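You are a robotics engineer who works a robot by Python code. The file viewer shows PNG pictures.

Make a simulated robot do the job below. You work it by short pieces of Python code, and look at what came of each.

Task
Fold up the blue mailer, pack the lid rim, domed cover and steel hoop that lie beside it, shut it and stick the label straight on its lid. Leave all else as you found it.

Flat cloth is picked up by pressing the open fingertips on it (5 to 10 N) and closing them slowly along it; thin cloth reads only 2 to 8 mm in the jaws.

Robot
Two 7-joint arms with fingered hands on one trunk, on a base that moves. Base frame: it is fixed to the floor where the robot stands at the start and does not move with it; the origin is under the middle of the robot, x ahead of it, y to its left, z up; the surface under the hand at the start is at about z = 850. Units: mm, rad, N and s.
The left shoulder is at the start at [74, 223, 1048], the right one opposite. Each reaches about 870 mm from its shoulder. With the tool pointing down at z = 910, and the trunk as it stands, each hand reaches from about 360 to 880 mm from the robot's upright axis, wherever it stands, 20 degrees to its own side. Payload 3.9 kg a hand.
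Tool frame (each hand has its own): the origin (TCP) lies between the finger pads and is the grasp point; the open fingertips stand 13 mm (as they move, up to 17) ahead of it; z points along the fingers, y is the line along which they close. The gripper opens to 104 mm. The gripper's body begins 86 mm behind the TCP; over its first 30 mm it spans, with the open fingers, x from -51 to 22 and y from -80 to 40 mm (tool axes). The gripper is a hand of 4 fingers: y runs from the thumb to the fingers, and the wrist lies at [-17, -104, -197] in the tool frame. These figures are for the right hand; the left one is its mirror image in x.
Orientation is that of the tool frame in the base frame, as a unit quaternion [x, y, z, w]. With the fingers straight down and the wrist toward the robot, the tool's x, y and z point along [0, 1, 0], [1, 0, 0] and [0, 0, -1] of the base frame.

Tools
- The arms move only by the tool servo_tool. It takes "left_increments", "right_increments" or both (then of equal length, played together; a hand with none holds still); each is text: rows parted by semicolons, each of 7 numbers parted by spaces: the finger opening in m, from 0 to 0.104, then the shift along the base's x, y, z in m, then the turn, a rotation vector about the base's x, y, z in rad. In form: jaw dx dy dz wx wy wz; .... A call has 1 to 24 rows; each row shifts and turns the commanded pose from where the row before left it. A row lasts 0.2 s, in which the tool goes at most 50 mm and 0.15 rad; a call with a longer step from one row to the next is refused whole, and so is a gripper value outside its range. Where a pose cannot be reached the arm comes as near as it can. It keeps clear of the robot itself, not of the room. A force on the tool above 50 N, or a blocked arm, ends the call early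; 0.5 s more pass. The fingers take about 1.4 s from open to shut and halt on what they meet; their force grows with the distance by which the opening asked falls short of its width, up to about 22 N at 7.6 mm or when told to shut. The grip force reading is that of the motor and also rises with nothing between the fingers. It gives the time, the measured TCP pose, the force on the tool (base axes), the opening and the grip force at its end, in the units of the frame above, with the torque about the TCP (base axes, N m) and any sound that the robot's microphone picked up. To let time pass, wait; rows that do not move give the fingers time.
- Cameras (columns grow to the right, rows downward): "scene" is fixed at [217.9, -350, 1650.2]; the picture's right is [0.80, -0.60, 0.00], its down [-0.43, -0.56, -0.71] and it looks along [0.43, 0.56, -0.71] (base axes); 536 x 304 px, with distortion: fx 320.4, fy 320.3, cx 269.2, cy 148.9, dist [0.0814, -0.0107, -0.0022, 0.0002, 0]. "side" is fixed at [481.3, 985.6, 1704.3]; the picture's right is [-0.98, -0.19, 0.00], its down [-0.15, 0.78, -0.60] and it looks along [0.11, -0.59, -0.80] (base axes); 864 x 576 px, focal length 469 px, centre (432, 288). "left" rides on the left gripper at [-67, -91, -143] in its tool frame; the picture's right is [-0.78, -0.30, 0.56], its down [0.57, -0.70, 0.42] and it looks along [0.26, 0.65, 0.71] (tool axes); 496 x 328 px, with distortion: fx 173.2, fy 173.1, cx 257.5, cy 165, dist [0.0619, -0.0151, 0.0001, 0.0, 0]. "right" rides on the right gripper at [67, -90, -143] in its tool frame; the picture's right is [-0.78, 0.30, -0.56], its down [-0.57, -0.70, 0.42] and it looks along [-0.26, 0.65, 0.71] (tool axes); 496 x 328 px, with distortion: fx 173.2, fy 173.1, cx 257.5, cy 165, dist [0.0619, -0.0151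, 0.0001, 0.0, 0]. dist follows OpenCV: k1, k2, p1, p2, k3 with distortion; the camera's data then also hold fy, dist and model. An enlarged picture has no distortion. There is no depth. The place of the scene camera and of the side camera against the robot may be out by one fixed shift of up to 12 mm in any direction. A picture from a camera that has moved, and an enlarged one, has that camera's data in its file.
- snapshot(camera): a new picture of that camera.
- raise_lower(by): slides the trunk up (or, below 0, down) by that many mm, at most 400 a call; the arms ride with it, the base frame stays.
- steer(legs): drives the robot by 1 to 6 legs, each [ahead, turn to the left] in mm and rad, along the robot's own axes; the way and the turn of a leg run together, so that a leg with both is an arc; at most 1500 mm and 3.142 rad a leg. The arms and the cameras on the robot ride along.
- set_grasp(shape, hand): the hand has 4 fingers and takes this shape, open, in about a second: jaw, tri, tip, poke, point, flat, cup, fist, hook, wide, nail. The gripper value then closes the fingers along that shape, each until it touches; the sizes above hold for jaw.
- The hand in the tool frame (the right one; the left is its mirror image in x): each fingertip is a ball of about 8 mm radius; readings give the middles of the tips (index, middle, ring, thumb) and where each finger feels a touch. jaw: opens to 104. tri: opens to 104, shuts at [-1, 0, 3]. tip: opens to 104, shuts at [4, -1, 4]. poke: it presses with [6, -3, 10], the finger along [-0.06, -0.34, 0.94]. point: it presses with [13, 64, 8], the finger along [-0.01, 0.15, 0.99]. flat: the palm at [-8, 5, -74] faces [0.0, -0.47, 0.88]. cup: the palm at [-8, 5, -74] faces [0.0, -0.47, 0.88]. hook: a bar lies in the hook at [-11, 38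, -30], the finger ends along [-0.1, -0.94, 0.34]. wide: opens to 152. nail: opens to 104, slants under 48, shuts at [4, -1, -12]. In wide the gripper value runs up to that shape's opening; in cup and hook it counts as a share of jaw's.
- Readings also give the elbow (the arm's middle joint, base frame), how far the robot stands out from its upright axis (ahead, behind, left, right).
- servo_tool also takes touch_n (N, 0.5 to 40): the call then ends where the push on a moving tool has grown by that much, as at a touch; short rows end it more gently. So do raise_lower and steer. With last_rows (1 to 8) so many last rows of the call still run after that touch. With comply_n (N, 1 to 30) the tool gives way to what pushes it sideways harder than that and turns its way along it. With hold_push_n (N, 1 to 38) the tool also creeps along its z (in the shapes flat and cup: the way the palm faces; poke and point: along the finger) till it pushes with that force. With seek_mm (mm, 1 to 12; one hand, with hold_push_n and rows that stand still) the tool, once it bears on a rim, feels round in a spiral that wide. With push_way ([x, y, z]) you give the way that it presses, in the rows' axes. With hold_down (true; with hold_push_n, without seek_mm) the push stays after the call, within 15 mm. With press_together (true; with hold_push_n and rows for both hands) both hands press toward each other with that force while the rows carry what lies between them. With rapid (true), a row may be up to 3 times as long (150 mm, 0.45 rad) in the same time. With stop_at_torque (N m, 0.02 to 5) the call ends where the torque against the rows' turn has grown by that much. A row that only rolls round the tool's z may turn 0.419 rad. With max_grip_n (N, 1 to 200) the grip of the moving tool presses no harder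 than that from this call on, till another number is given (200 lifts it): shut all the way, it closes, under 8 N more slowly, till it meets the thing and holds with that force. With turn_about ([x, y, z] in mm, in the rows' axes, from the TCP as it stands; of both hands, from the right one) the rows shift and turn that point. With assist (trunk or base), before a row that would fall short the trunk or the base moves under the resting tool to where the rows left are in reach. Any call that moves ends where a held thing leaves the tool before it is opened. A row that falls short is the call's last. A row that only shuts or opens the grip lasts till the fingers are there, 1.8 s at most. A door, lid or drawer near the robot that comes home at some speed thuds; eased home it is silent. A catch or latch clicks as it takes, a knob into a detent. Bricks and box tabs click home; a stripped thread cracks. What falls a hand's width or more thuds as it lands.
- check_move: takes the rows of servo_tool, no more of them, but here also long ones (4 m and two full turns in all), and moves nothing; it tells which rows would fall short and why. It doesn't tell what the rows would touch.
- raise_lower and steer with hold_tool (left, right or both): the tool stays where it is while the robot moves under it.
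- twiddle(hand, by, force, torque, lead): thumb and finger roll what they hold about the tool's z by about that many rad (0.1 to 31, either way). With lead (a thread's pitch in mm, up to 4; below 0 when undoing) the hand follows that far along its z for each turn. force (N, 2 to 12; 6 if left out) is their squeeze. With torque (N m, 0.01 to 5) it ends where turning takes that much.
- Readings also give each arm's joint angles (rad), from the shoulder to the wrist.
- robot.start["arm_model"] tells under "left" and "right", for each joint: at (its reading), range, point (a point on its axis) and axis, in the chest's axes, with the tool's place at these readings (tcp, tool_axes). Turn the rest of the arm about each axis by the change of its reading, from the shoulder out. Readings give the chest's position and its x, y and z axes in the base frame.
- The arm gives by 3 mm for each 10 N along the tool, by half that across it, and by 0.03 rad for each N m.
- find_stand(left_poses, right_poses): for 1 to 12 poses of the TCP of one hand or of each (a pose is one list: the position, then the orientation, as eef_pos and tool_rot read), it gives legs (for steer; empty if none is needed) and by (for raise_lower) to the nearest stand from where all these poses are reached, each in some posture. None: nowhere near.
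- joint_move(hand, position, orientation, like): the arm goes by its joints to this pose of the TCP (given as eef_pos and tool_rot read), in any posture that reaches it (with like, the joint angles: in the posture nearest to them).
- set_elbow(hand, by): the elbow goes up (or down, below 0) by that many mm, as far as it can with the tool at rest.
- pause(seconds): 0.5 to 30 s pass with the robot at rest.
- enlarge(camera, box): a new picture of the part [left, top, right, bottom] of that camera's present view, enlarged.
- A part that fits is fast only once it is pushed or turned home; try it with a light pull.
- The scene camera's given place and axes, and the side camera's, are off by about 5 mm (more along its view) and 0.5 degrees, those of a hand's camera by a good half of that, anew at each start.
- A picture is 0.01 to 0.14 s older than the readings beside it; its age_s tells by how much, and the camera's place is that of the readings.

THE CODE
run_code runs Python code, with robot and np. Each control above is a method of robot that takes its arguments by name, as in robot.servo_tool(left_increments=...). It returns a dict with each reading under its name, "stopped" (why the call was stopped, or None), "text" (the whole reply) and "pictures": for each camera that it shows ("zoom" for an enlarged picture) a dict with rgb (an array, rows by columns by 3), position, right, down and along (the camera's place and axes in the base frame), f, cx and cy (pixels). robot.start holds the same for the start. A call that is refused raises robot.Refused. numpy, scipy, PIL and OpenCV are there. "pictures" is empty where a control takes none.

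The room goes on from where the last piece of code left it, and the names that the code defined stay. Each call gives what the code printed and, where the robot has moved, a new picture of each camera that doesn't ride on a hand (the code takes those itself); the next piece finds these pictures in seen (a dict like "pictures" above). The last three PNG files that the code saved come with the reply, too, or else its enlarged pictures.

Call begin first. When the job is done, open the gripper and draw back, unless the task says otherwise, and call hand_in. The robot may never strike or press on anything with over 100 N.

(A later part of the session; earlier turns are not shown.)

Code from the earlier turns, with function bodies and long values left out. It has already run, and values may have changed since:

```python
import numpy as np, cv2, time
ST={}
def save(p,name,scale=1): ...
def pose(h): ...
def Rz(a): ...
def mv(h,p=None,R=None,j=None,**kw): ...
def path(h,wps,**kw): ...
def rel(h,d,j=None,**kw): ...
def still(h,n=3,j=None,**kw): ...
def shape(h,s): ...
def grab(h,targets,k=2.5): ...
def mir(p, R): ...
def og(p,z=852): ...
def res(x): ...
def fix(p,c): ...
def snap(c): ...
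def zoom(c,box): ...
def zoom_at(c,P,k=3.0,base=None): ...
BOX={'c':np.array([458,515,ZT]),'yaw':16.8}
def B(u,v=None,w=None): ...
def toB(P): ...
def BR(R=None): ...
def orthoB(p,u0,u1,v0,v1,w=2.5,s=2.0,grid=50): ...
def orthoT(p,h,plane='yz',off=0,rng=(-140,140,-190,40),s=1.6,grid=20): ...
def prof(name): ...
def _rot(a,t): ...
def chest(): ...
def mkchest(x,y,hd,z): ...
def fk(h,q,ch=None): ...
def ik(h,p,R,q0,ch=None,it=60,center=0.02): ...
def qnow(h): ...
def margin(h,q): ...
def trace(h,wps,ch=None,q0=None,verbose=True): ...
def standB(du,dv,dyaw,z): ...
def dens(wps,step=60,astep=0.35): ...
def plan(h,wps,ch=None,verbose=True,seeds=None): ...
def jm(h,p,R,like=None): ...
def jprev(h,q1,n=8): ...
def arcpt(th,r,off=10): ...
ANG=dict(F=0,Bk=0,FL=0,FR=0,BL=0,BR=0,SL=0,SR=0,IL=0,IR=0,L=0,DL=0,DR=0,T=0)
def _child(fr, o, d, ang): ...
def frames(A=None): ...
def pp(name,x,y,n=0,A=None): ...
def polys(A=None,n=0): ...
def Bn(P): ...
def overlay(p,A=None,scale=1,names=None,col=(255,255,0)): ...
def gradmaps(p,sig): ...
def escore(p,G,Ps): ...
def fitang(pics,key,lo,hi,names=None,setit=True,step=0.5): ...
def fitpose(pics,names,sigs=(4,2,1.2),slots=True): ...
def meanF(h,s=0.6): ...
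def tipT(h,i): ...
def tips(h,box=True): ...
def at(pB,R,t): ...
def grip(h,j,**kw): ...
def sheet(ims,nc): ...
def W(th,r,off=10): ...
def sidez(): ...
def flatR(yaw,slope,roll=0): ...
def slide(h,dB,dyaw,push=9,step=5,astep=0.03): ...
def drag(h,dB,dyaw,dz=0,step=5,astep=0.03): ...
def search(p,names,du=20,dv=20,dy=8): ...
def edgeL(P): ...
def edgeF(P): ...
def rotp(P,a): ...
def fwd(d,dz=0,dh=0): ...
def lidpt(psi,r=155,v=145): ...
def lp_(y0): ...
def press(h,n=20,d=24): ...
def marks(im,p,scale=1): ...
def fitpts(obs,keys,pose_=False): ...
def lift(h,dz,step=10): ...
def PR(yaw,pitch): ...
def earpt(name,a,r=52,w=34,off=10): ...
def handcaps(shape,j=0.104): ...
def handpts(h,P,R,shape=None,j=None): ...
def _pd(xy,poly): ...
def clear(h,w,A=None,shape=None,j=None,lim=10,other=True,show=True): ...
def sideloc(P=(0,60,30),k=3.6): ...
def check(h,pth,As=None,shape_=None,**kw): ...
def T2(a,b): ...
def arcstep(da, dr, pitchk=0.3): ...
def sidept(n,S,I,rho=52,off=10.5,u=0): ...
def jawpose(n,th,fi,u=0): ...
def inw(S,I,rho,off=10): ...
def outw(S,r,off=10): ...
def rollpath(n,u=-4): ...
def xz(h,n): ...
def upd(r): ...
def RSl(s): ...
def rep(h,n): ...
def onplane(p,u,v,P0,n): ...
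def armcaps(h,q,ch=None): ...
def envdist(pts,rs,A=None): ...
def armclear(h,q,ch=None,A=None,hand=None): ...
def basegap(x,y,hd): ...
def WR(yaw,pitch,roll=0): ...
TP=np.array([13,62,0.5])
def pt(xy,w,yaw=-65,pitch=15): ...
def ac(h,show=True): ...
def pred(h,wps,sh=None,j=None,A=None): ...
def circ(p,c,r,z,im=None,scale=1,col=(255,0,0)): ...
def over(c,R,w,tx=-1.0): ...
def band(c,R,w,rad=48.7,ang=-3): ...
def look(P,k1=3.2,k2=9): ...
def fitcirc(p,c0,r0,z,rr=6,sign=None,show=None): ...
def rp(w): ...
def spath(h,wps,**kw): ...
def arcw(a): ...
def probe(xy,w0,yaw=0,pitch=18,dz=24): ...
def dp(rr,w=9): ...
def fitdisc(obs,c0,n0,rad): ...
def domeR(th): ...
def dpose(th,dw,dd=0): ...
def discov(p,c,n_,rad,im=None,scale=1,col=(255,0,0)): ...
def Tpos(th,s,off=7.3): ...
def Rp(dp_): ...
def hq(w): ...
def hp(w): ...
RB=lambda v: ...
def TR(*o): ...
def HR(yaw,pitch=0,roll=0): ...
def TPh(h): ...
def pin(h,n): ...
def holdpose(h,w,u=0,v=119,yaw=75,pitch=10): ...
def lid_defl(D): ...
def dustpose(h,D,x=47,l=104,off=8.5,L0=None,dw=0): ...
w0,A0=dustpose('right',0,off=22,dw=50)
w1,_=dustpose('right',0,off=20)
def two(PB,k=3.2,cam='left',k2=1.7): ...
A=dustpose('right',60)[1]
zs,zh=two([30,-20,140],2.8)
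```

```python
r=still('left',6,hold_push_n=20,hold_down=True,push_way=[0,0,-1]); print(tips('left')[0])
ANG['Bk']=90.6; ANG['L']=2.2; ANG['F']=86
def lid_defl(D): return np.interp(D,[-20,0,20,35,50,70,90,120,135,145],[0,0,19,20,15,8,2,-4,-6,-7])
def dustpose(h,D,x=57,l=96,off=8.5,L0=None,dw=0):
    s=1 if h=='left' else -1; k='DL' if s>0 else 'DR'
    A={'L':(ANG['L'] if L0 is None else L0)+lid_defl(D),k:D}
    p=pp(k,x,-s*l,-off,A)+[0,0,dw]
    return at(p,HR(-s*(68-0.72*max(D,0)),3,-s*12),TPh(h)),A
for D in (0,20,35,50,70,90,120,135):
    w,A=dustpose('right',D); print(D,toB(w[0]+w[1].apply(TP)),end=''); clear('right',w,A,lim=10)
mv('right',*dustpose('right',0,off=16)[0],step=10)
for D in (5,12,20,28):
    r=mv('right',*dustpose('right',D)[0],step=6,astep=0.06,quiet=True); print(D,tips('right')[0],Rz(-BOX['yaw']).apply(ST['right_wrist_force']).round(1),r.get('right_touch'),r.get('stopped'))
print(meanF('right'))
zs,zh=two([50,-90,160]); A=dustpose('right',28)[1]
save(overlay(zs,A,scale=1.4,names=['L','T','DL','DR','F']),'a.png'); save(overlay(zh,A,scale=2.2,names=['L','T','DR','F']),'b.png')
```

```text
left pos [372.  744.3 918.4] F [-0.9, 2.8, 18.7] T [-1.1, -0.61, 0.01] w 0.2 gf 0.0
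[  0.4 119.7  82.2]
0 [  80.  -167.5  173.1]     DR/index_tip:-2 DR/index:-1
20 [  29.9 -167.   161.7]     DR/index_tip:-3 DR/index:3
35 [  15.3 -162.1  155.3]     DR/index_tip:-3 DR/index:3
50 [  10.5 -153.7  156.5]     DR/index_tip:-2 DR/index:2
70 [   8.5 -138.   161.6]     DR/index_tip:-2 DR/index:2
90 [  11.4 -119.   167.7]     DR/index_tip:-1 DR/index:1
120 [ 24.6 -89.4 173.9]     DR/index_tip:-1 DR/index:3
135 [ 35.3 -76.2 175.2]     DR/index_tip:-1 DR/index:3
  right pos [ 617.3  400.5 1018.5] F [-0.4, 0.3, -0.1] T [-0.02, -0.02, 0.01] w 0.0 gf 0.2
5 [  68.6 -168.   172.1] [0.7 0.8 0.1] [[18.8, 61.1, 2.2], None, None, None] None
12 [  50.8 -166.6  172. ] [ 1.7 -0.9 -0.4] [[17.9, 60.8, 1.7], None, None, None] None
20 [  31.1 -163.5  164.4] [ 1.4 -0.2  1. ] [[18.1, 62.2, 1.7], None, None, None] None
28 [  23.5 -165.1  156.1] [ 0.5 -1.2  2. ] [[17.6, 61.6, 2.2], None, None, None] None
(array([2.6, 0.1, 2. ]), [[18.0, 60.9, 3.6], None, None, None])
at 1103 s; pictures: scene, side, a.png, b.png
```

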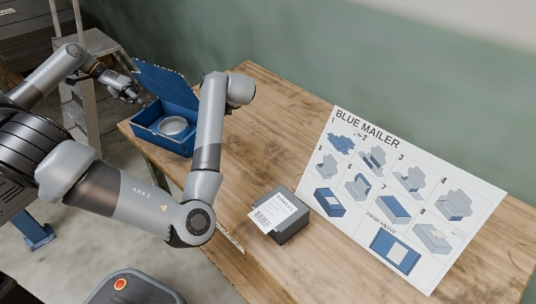

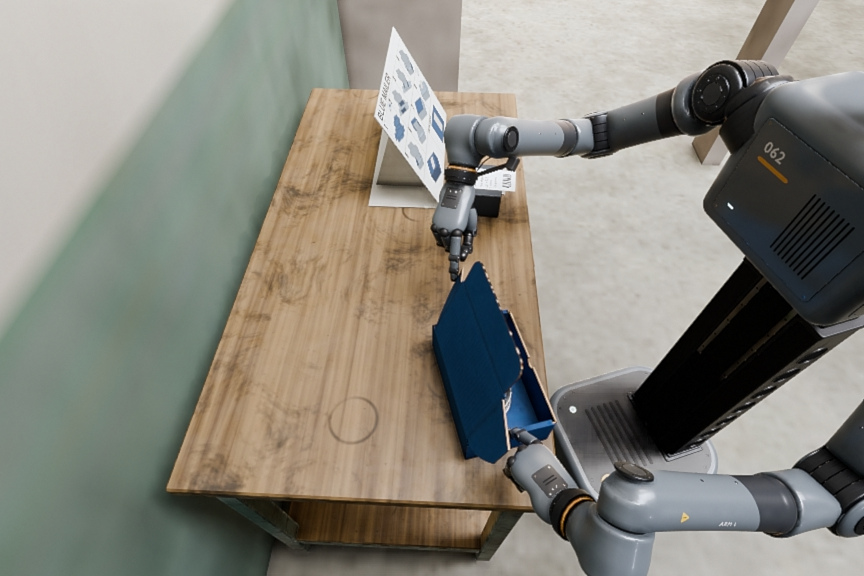

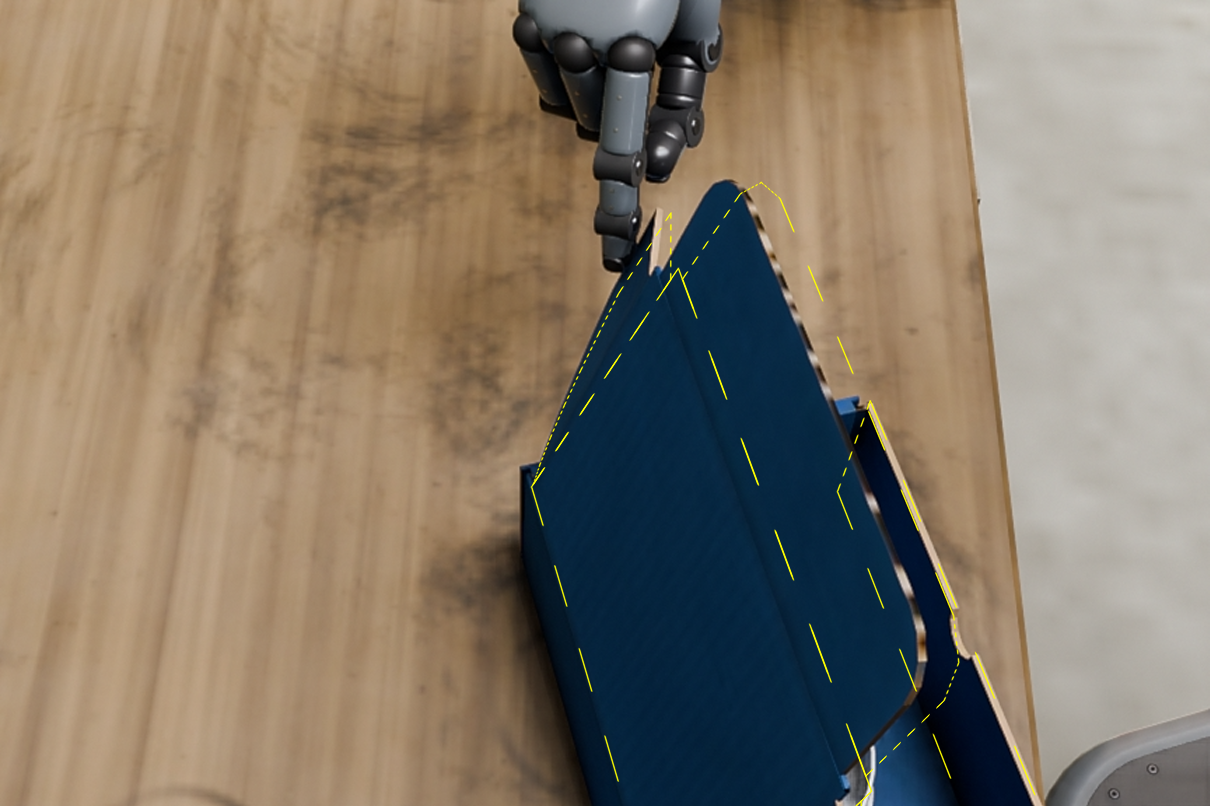

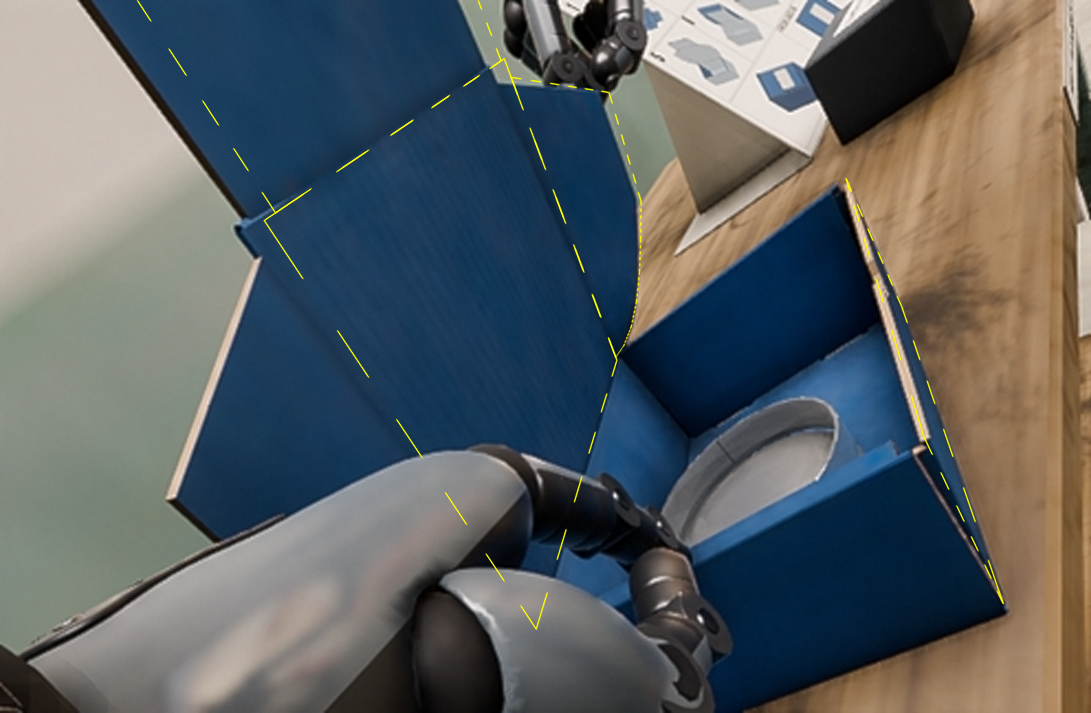

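```python
def lid_defl(D): return np.interp(D,[-20,0,20,28,38,50,70,90,120,135,145],[0,0,19,19.5,17,13,7,2,-4,-6,-7])
for D in (38,50,62,75,90):
    r=mv('right',*dustpose('right',D)[0],step=5,astep=0.05,quiet=True); print(D,tips('right')[0],meanF('right',0.5),r.get('stopped'))
zs,zh=two([50,-90,160]); A=dustpose('right',90)[1]
save(overlay(zs,A,scale=1.4,names=['L','T','DL','DR','F']),'a.png'); save(overlay(zh,A,scale=2.2,names=['L','T','DR','F']),'b.png')
```

```text
38 [  17.7 -161.4  157.3] (array([ 2.2, -0.9, -0.8]), [[18.4, 60.6, 2.1], None, None, None]) None
50 [  13.7 -154.9  160. ] (array([ 1.1, -1.5, -0.1]), [[19.2, 61.9, 2.8], None, None, None]) None
62 [  10.8 -142.8  160.7] (array([ 0.2, -2.3,  0.2]), [[19.5, 62.2, 2.1], None, None, None]) None
75 [   9.5 -133.   164.5] (array([ 0.2, -1.7,  0.6]), [[19.4, 63.1, 0.8], None, None, None]) None
90 [   9.6 -120.9  167.7] (array([-0.2, -1.6,  0.1]), [[19.6, 63.3, 1.2], None, None, None]) None
at 1113 s; pictures: scene, side, a.png, b.png
```

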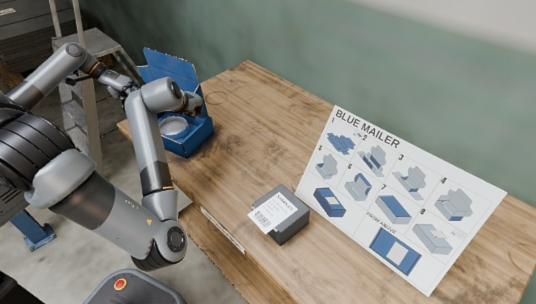

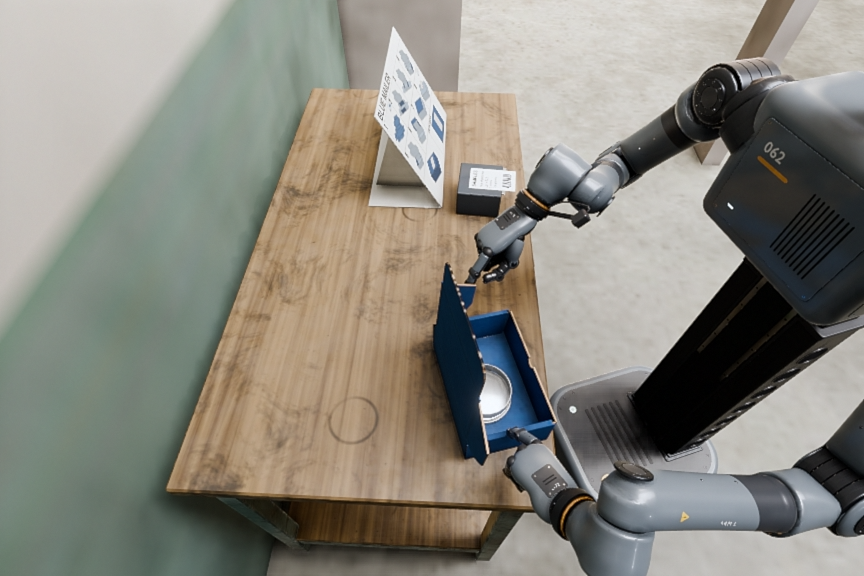

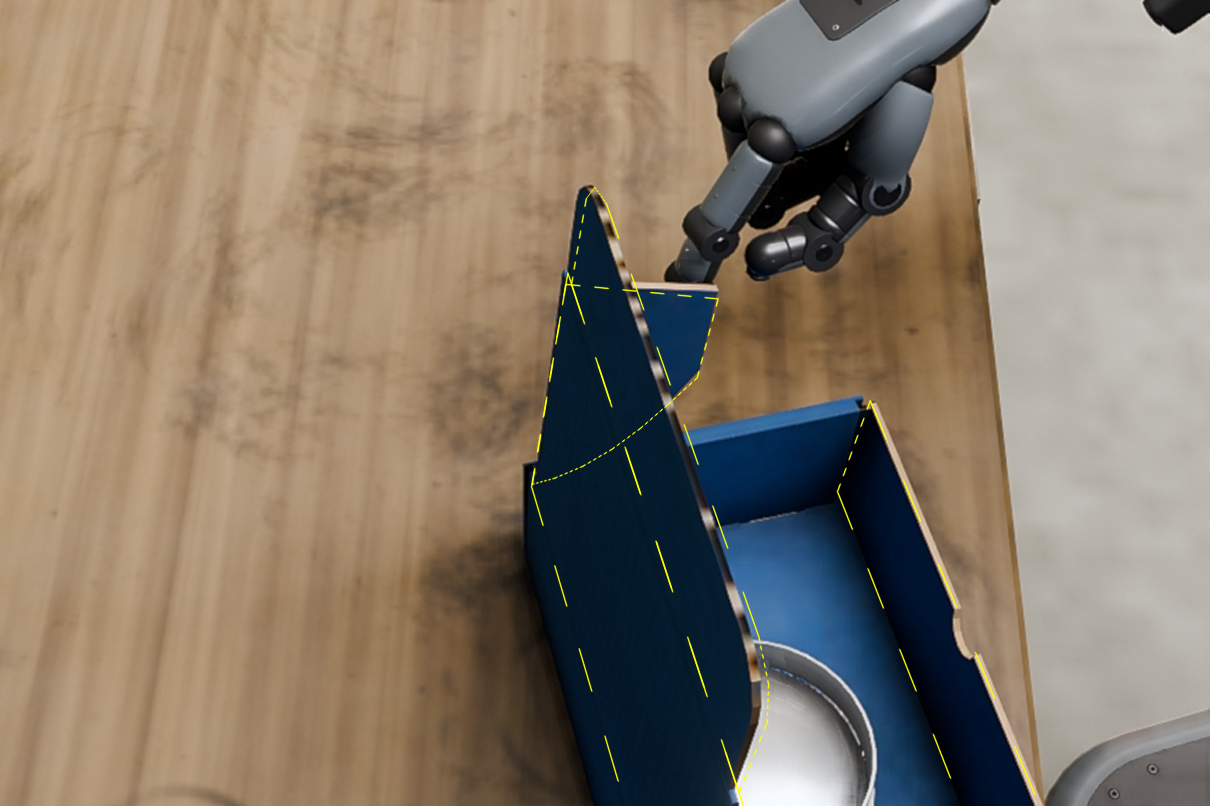

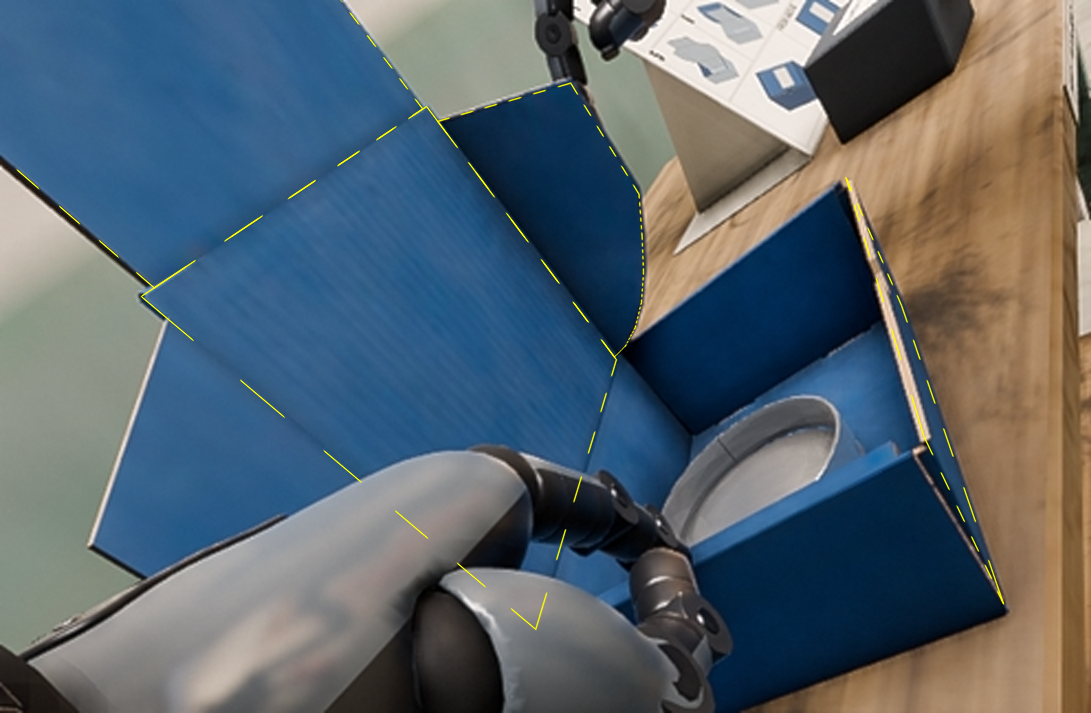

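```python
import inspect
for D in (105,120):
    w,A=dustpose('right',D)
    print(D, toB(w[0]).round(0)); 
    try: clear('right',w,A)
    except Exception as ex: print(ex)
for D in (105,120):
    w,A=dustpose('right',D)
    r=mv('right',*w,step=5,astep=0.05)
    if r.get('stopped'): break
print(meanF('right',0.5))
zs,zh=two((60,-60,140),cam='right')
A=dustpose('right',120)[1]
save(overlay(zs,A),'a.png') if False else None
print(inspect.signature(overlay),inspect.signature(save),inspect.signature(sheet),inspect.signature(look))
```

```text
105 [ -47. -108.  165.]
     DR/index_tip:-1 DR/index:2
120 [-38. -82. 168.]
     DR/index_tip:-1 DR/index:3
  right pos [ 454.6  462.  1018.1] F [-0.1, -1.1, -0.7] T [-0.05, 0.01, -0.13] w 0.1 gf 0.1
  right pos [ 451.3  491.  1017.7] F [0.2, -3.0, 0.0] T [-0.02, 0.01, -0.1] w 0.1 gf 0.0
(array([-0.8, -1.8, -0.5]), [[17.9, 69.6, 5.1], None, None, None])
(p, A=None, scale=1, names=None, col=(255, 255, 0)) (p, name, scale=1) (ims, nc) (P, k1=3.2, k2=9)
at 1117 s; pictures: scene, side, 1639_zoom.png, 1641_zoom.png
```

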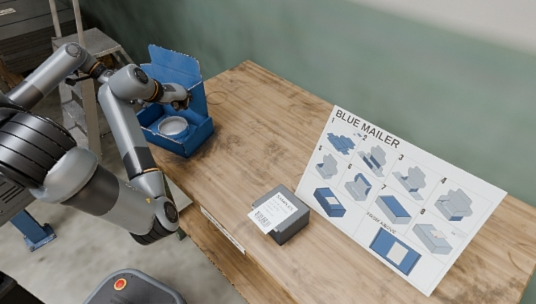

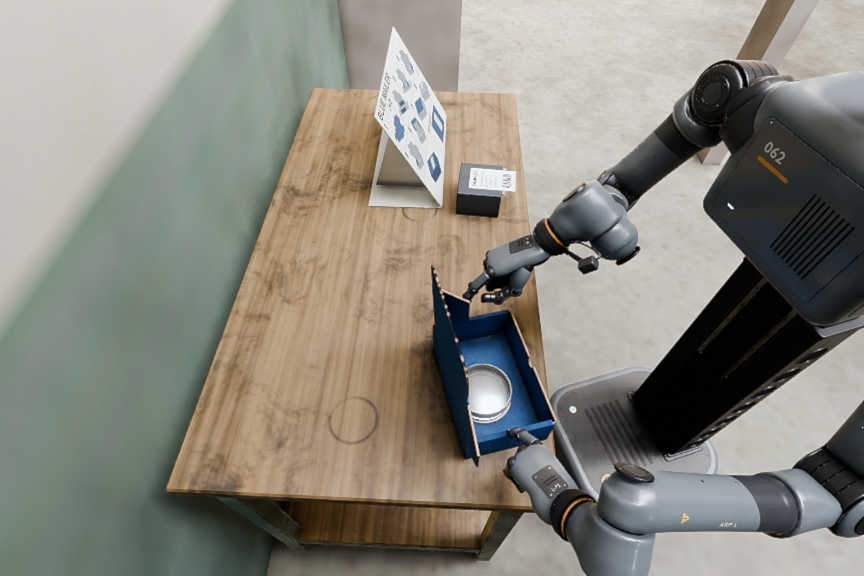

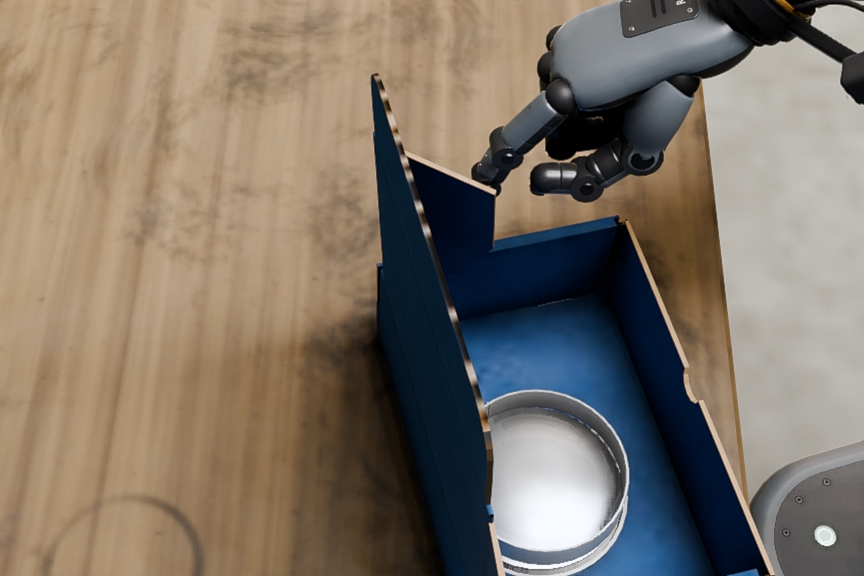

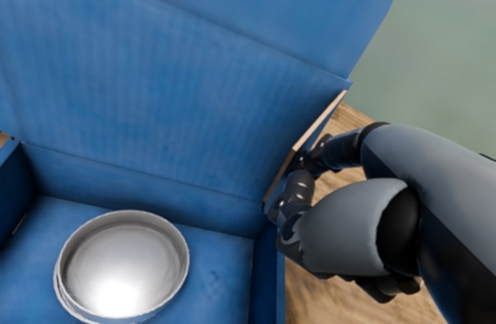

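```python
print(zs['rgb'].shape, zh['rgb'].shape)
A=dict(ANG); A.update(dustpose('right',120)[1])
o=overlay(zs,A,names=['L','DR','T'])
save(o,'a.png')
o=overlay(zh,A,names=['L','DR','T'],scale=2)
save(o,'b.png')
for k in ['DR']:
    for x,y in [(0,-119),(0,119),(65.5,119),(65.5,-119),(65.5,-20),(0,0)]:
        print(x,y,pp('DR',x,y,0,A).round(0))
print(tips('right'))
```

```text
(576, 864, 3) (324, 496, 3)
0 -119 [  74. -110.  -42.]
0 119 [  79. -110.  196.]
65.5 119 [ 22. -78. 197.]
65.5 -119 [ 17. -78. -41.]
65.5 -20 [ 19. -78.  58.]
0 0 [  76. -110.   77.]
[[  25.1  -87.8  175. ]
 [ -55.5  -98.5  217.8]
 [ -64.1 -116.3  220.3]
 [  -8.   -77.3  198.1]]
at 1117 s; pictures: a.png, b.png
```

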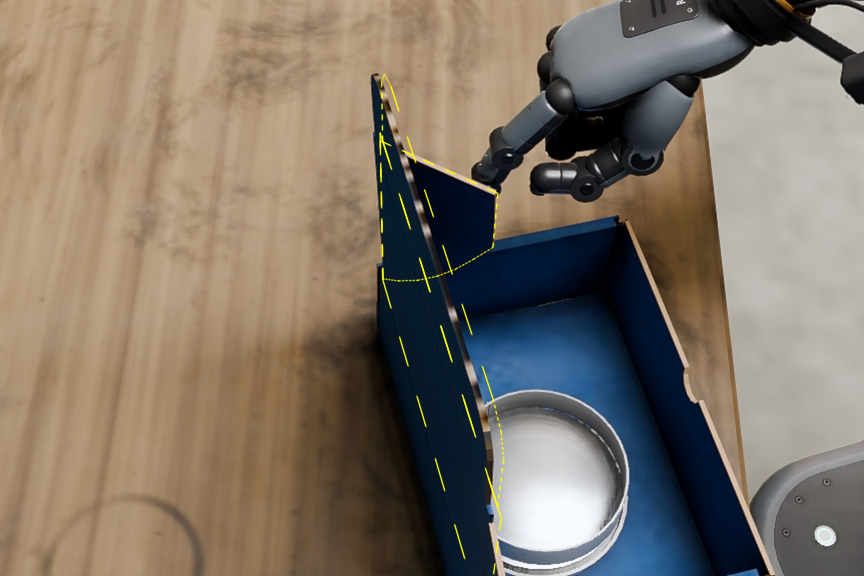

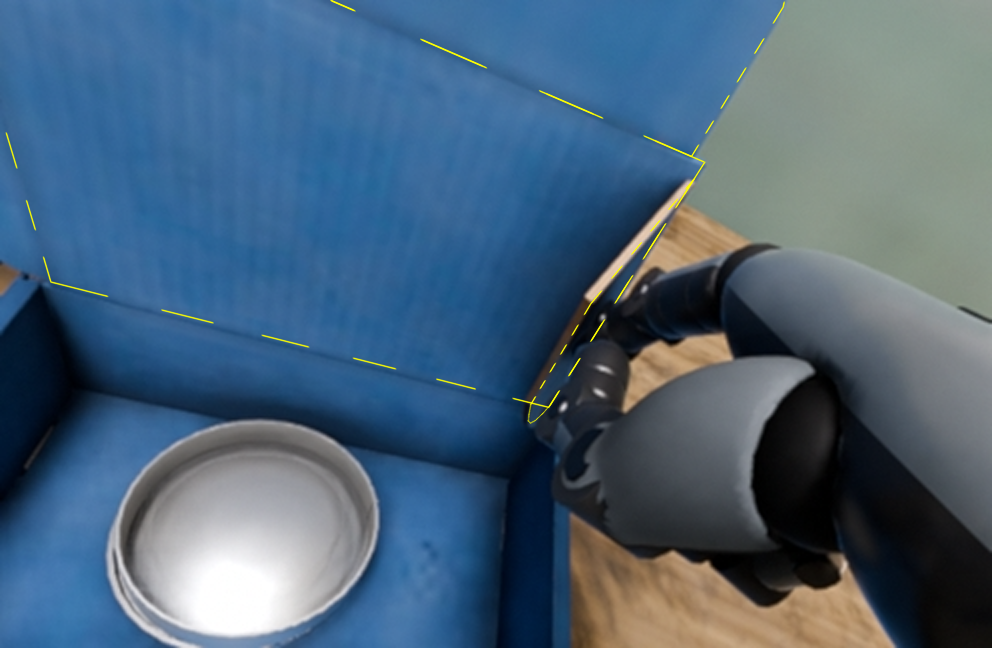

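```python
for D in (128,135):
    w,A=dustpose('right',D); clear('right',w,A)
for D in (128,135):
    w,A=dustpose('right',D)
    r=mv('right',*w,step=5,astep=0.05)
    if r.get('stopped'): break
print(meanF('right',0.5),tips('right'))
zs,zh=two((60,-60,140),cam='right')
A=dict(ANG); A.update(dustpose('right',135)[1])
save(overlay(zs,A,names=['L','DR','T']),'a.png')
save(overlay(zh,A,names=['L','DR','T'],scale=2),'b.png')
```

```text
DR/index_tip:-1 DR/index:3
     DR/index_tip:-1 DR/index:3
  right pos [ 453.8  504.3 1019.6] F [0.0, -2.1, -1.4] T [-0.06, 0.02, -0.12] w 95.8 gf 0.1
  right pos [ 454.8  518.6 1020.5] F [-0.8, -2.0, 0.4] T [0.02, 0.03, -0.18] w 95.8 gf 0.0
(array([-0.8, -2.5, -0.4]), [[18.3, 69.5, 6.1], None, None, None]) [[ 37.4 -75.8 175.7]
 [-43.9 -71.3 220.5]
 [-55.8 -87.1 223. ]
 [  6.7 -59.6 200.7]]
at 1119 s; pictures: scene, side, a.png, b.png
```

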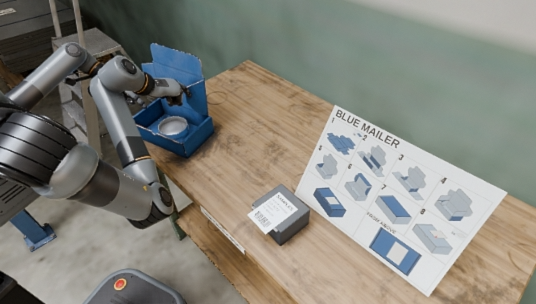

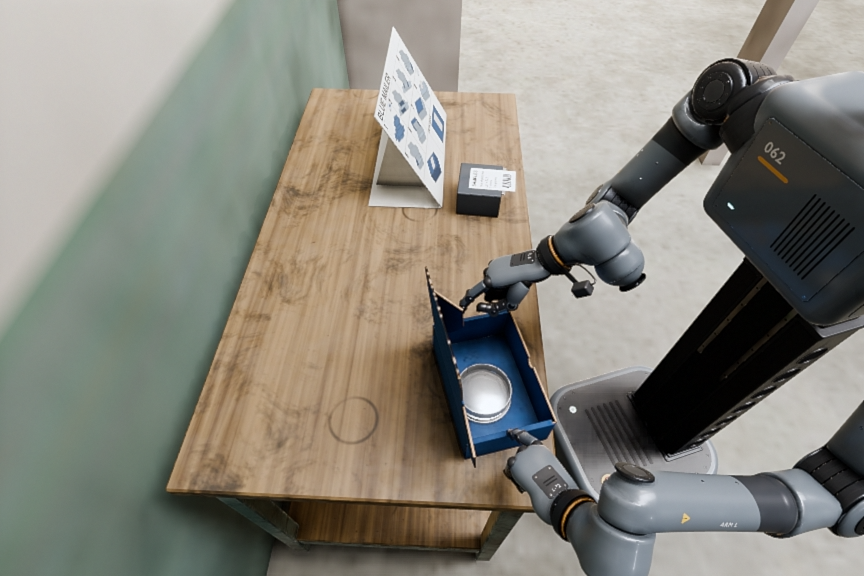

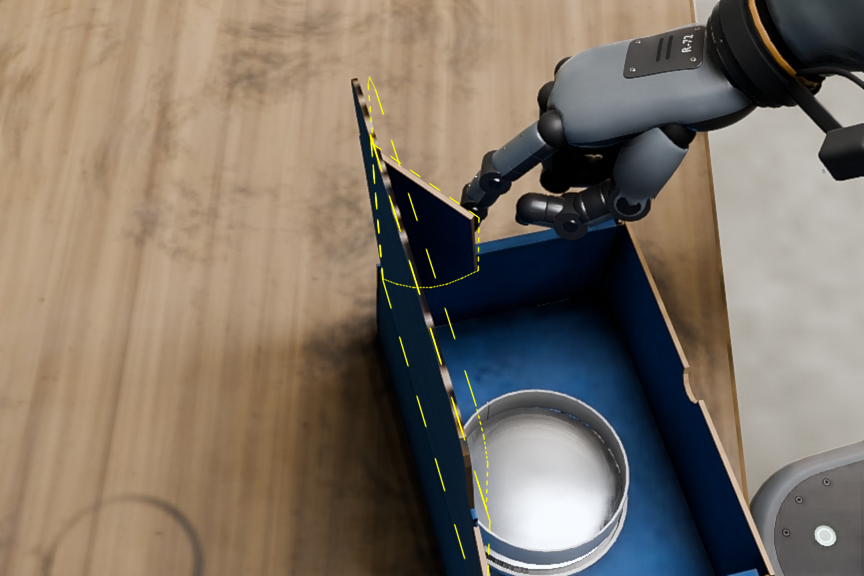

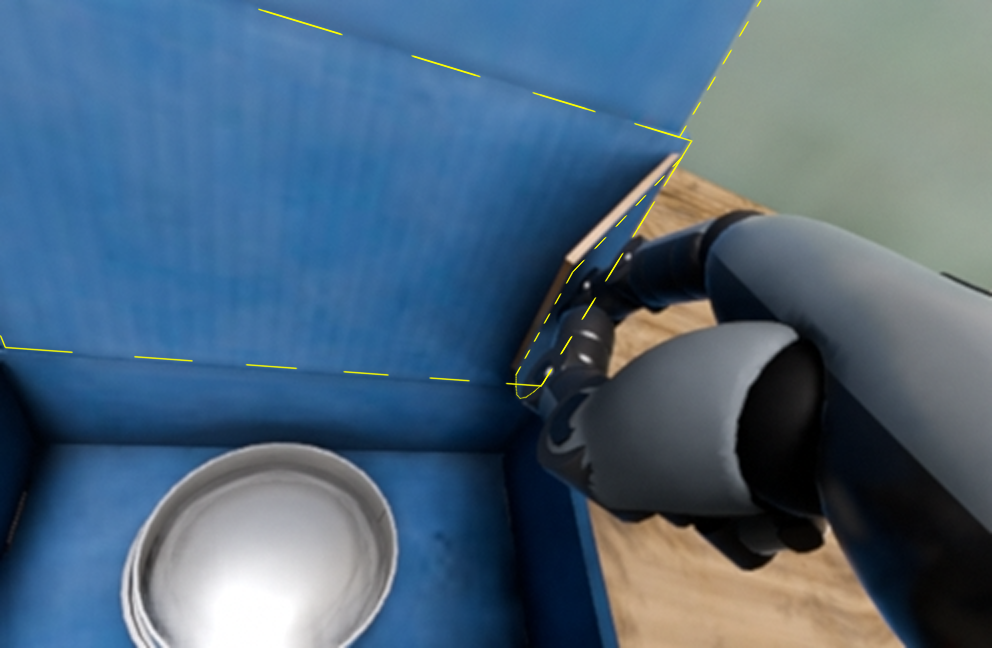

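```python
for D,off in ((120,9),(105,10),(92,13),(85,22)):
    w,A=dustpose('right',D,off=off,L0=0)
    r=mv('right',*w,step=6,astep=0.07)
    if r.get('stopped'): break
print(meanF('right',0.5),tips('right'))
zs,zh=two((60,-60,140),cam='right')
A=dict(ANG); A.update({'DR':94,'L':0})
save(overlay(zs,A,names=['L','DR','T']),'a.png')
save(overlay(zh,A,names=['L','DR','T'],scale=2),'b.png')
```

```text
right pos [ 453.1  492.  1019.5] F [0.1, -1.4, -0.7] T [0.0, 0.04, -0.09] w 95.7 gf 0.0
  right pos [ 460.5  459.  1020. ] F [0.3, -0.2, 0.1] T [0.02, -0.02, -0.03] w 95.7 gf 0.0
  right pos [ 469.5  438.9 1016.2] F [-0.5, 0.0, -0.5] T [0.02, 0.01, 0.0] w 95.7 gf 0.0
  right pos [ 475.6  418.5 1011.9] F [0.3, 0.4, -0.1] T [-0.03, 0.03, -0.02] w 95.7 gf 0.1
(array([-0.1, -0.2, -0. ]), None) [[  14.6 -135.6  166.9]
 [ -54.1 -179.2  212. ]
 [ -54.5 -198.9  214.6]
 [ -19.8 -140.3  192. ]]
at 1125 s; pictures: scene, side, a.png, b.png
```

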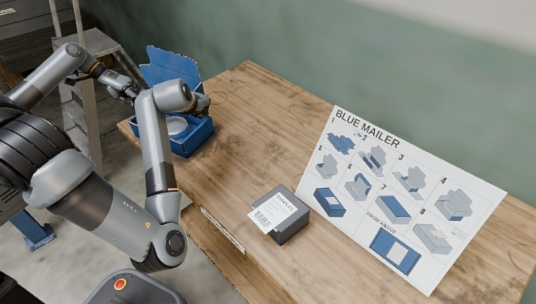

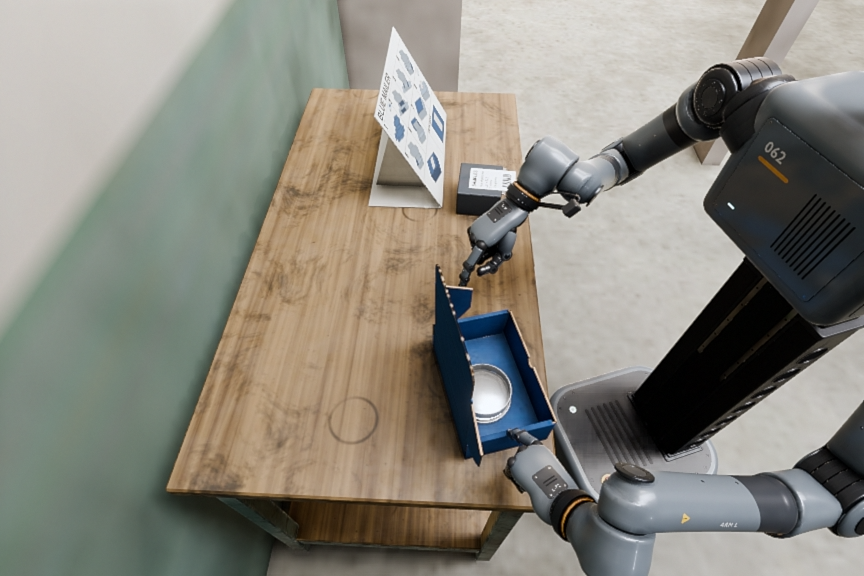

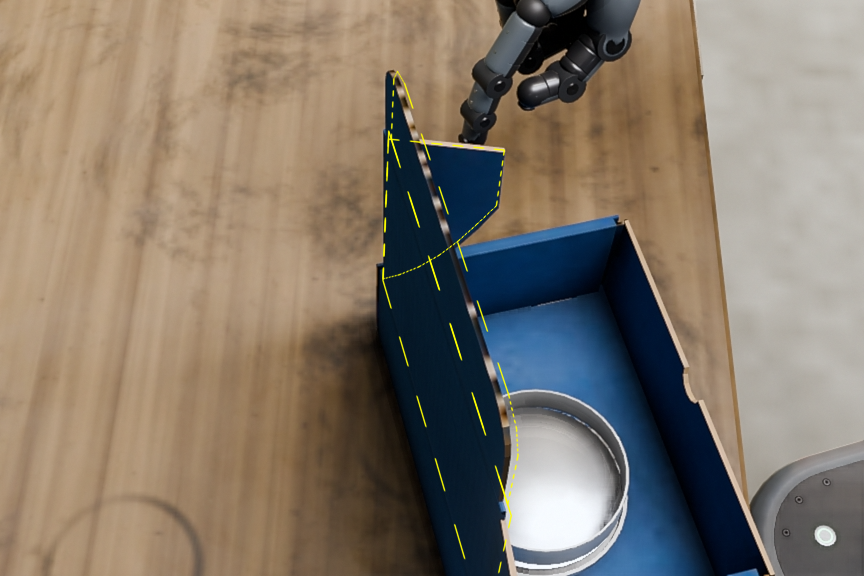

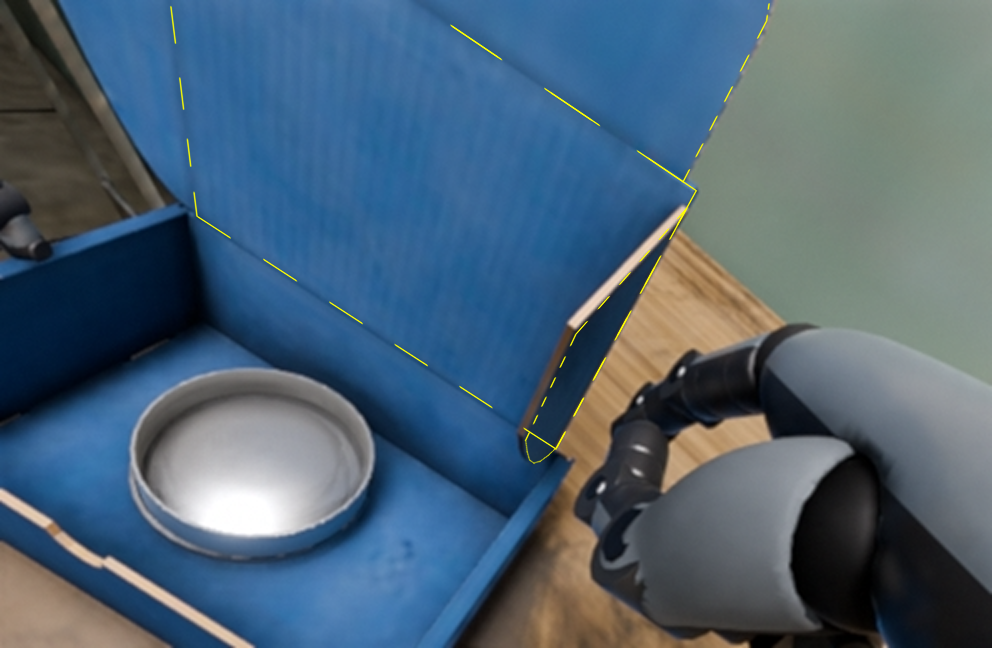

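```python
ANG['DR']=94; ANG['L']=-0.5
w0=pose('right')
w1=at([-5,-150,130],HR(50,8),TPh('right'))
w2=holdpose('right',96,u=-10)
for w in (w1,w2,holdpose('right',84,u=-10)): clear('right',w)
pred('right',[w1,w2])
print(tips('left'))
```

```text
clear
     SR/index_tip:7 PR/index_tip:7 IR/index_tip:8
     SR/index_tip:-5 PR/index_tip:-5 IR/index_tip:-2 FR/index_tip:7 SR/index:9 PR/index:9
  0 [-0.01, 0.92, -0.17, 2.19, 1.13, -1.04, -0.26] {'card': 249, 'strut': 334, 'disp': 171, 'wall': 561, 'table': 221, 'box': 170, 'h_card': 248, 'h_strut': 333, 'h_wall': 536}
  0 [0.24, 0.91, -0.32, 1.88, 1.54, -1.13, -0.83] {'card': 200, 'strut': 292, 'disp': 145, 'wall': 503, 'table': 182, 'box': 135, 'h_card': 194, 'h_strut': 285, 'h_wall': 500}
[[  2.2 119.9  81.9]
 [  0.5 204.  121. ]
 [ 18.1 214.1 125.5]
 [-14.4 154.7 100.2]]
at 1125 s; pictures: none, as the robot has not moved
```

```python
r=path('right',[w1,w2],step=14,astep=0.1)
r=pin('right',20)
r=rel('left',[0,0,25],step=6)
print(tips('left'),tips('right'))
wa=at([0,185,170],HR(-70,5,-8),TPh('left'))
wb=at([70,225,250],HR(-68,3,-12),TPh('left'))
wc=dustpose('left',-5,off=22,dw=60)[0]
wd=dustpose('left',-5,off=22)[0]
print(toB(wd[0]+wd[1].apply(TPh('left'))))
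for w in (wa,wb,wc,wd): clear('left',w)
pred('left',[wa,wb,wc,wd]+[dustpose('left',D)[0] for D in (20,50,90,120,135)])
```

```text
right pos [518.1 407.6 938.7] F [0.3, 0.3, -0.3] T [0.01, -0.01, 0.02] w 95.7 gf 0.1
touch True [ -10.9 -118.5   85.2]
  right pos [517.6 408.2 916.7] F [1.2, -5.1, 16.1] T [1.11, 0.44, 0.03] w 0.1 gf 0.1
[  -9.1 -117.    81.3] [[13.3, 67.3, 1.9], None, None, None]
  left pos [372.6 744.6 931.9] F [0.8, -0.2, -0.4] T [-0.04, -0.02, 0.01] w 0.0 gf 0.0
[[  1.  119.9  92.5]
 [  0.5 201.9 135.1]
 [ 18.3 211.7 139.8]
 [-14.8 153.6 112.2]] [[  -9.2 -119.3   80.5]
 [  -5.7 -202.7  119.3]
 [  11.3 -211.1  125.3]
 [ -23.5 -154.    99.2]]
[102.9 165.4 172.8]
     clear
     clear
     clear
     DL/index:10
  0 [0.46, 0.78, -0.16, 1.71, 1.54, -1.56, -0.72] {'card': 841, 'strut': 936, 'disp': 732, 'wall': 665, 'table': 283, 'box': 171, 'h_card': 701, 'h_strut': 795, 'h_wall': 628}
  0 [0.9, 0.91, -0.39, 1.28, 1.75, -1.62, -0.76] {'card': 888, 'strut': 974, 'disp': 731, 'wall': 603, 'table': 381, 'box': 235, 'h_card': 754, 'h_strut': 848, 'h_wall': 569}
  0 [1.02, 0.81, -0.57, 1.17, 1.76, -1.51, -0.74] {'card': 830, 'strut': 926, 'disp': 731, 'wall': 554, 'table': 347, 'box': 183, 'h_card': 695, 'h_strut': 788, 'h_wall': 520}
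  0 [0.96, 0.77, -0.61, 1.12, 1.74, -1.43, -0.83] {'card': 821, 'strut': 915, 'disp': 731, 'wall': 554, 'table': 291, 'box': 141, 'h_card': 689, 'h_strut': 781, 'h_wall': 520}
  0 [0.59, 1.08, -0.53, 1.78, 1.68, -1.14, -0.39] {'card': 818, 'strut': 912, 'disp': 732, 'wall': 657, 'table': 272, 'box': 150, 'h_card': 683, 'h_strut': 777, 'h_wall': 603}
  0 [0.4, 1.23, -0.56, 2.14, 1.27, -0.88, 0.28] {'card': 787, 'strut': 882, 'disp': 703, 'wall': 713, 'table': 259, 'box': 167, 'h_card': 669, 'h_strut': 762, 'h_wall': 629}
  0 [0.38, 1.02, -0.7, 2.33, 0.52, -1.19, 1.14] {'card': 708, 'strut': 802, 'disp': 605, 'wall': 736, 'table': 269, 'box': 172, 'h_card': 635, 'h_strut': 729, 'h_wall': 620}
  0 [0.55, 0.73, -0.9, 2.24, 0.22, -1.6, 1.53] {'card': 630, 'strut': 722, 'disp': 519, 'wall': 713, 'table': 272, 'box': 157, 'h_card': 576, 'h_strut': 669, 'h_wall': 598}
  0 [0.64, 0.57, -0.97, 2.11, 0.15, -1.77, 1.69] {'card': 583, 'strut': 675, 'disp': 476, 'wall': 691, 'table': 267, 'box': 146, 'h_card': 533, 'h_strut': 627, 'h_wall': 584}
at 1135 s; pictures: scene, side
```

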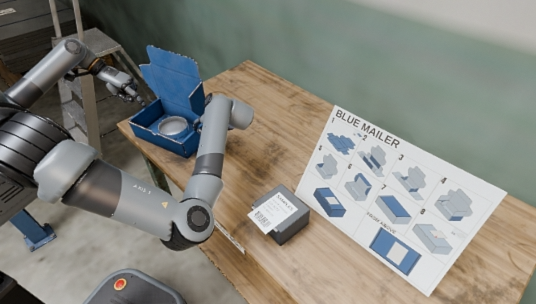

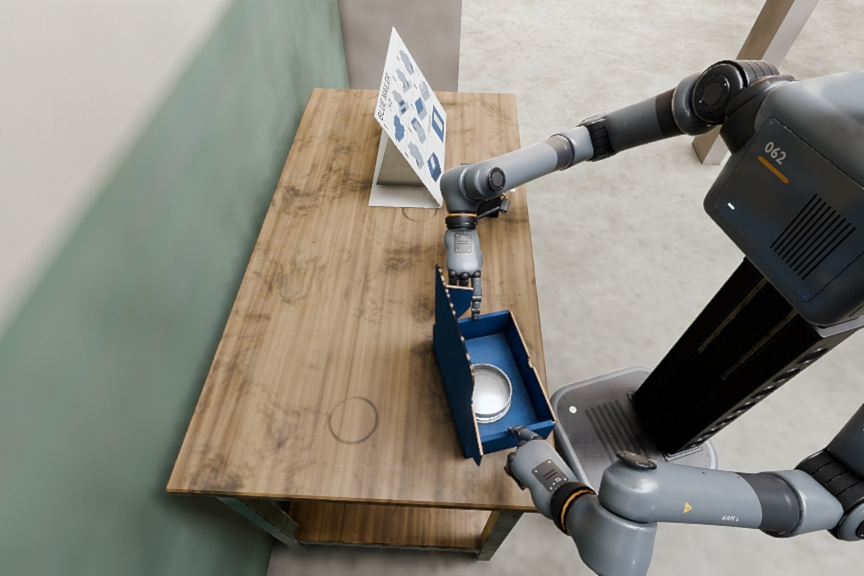

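```python
r=path('left',[wa,wb,wc],step=18,astep=0.1)
r=mv('left',*wd,step=10,touch_n=3)
print(tips('left'),tips('right'))
zs,zh=two((70,130,150),cam='left')
save(overlay(zs,ANG,names=['L','DL','DR','T']),'a.png')
save(overlay(zh,ANG,names=['L','DL','DR','T'],scale=2),'b.png')
```

```text
left pos [ 444.5  824.9 1075.7] F [0.5, 0.1, -0.3] T [-0.01, 0.0, -0.01] w 0.0 gf 0.1
  left pos [ 439.2  826.1 1019.7] F [-0.6, -0.3, 0.3] T [-0.03, 0.02, 0.01] w 0.0 gf 0.0
[[101.7 166.6 175.2]
 [106.5 246.7 221. ]
 [124.2 257.5 221.9]
 [ 89.  198.4 199.8]] [[  -8.5 -118.2   82.4]
 [  -5.2 -201.8  121.1]
 [  11.8 -210.2  127.1]
 [ -23.  -153.1  101.1]]
at 1141 s; pictures: scene, side, a.png, b.png
```

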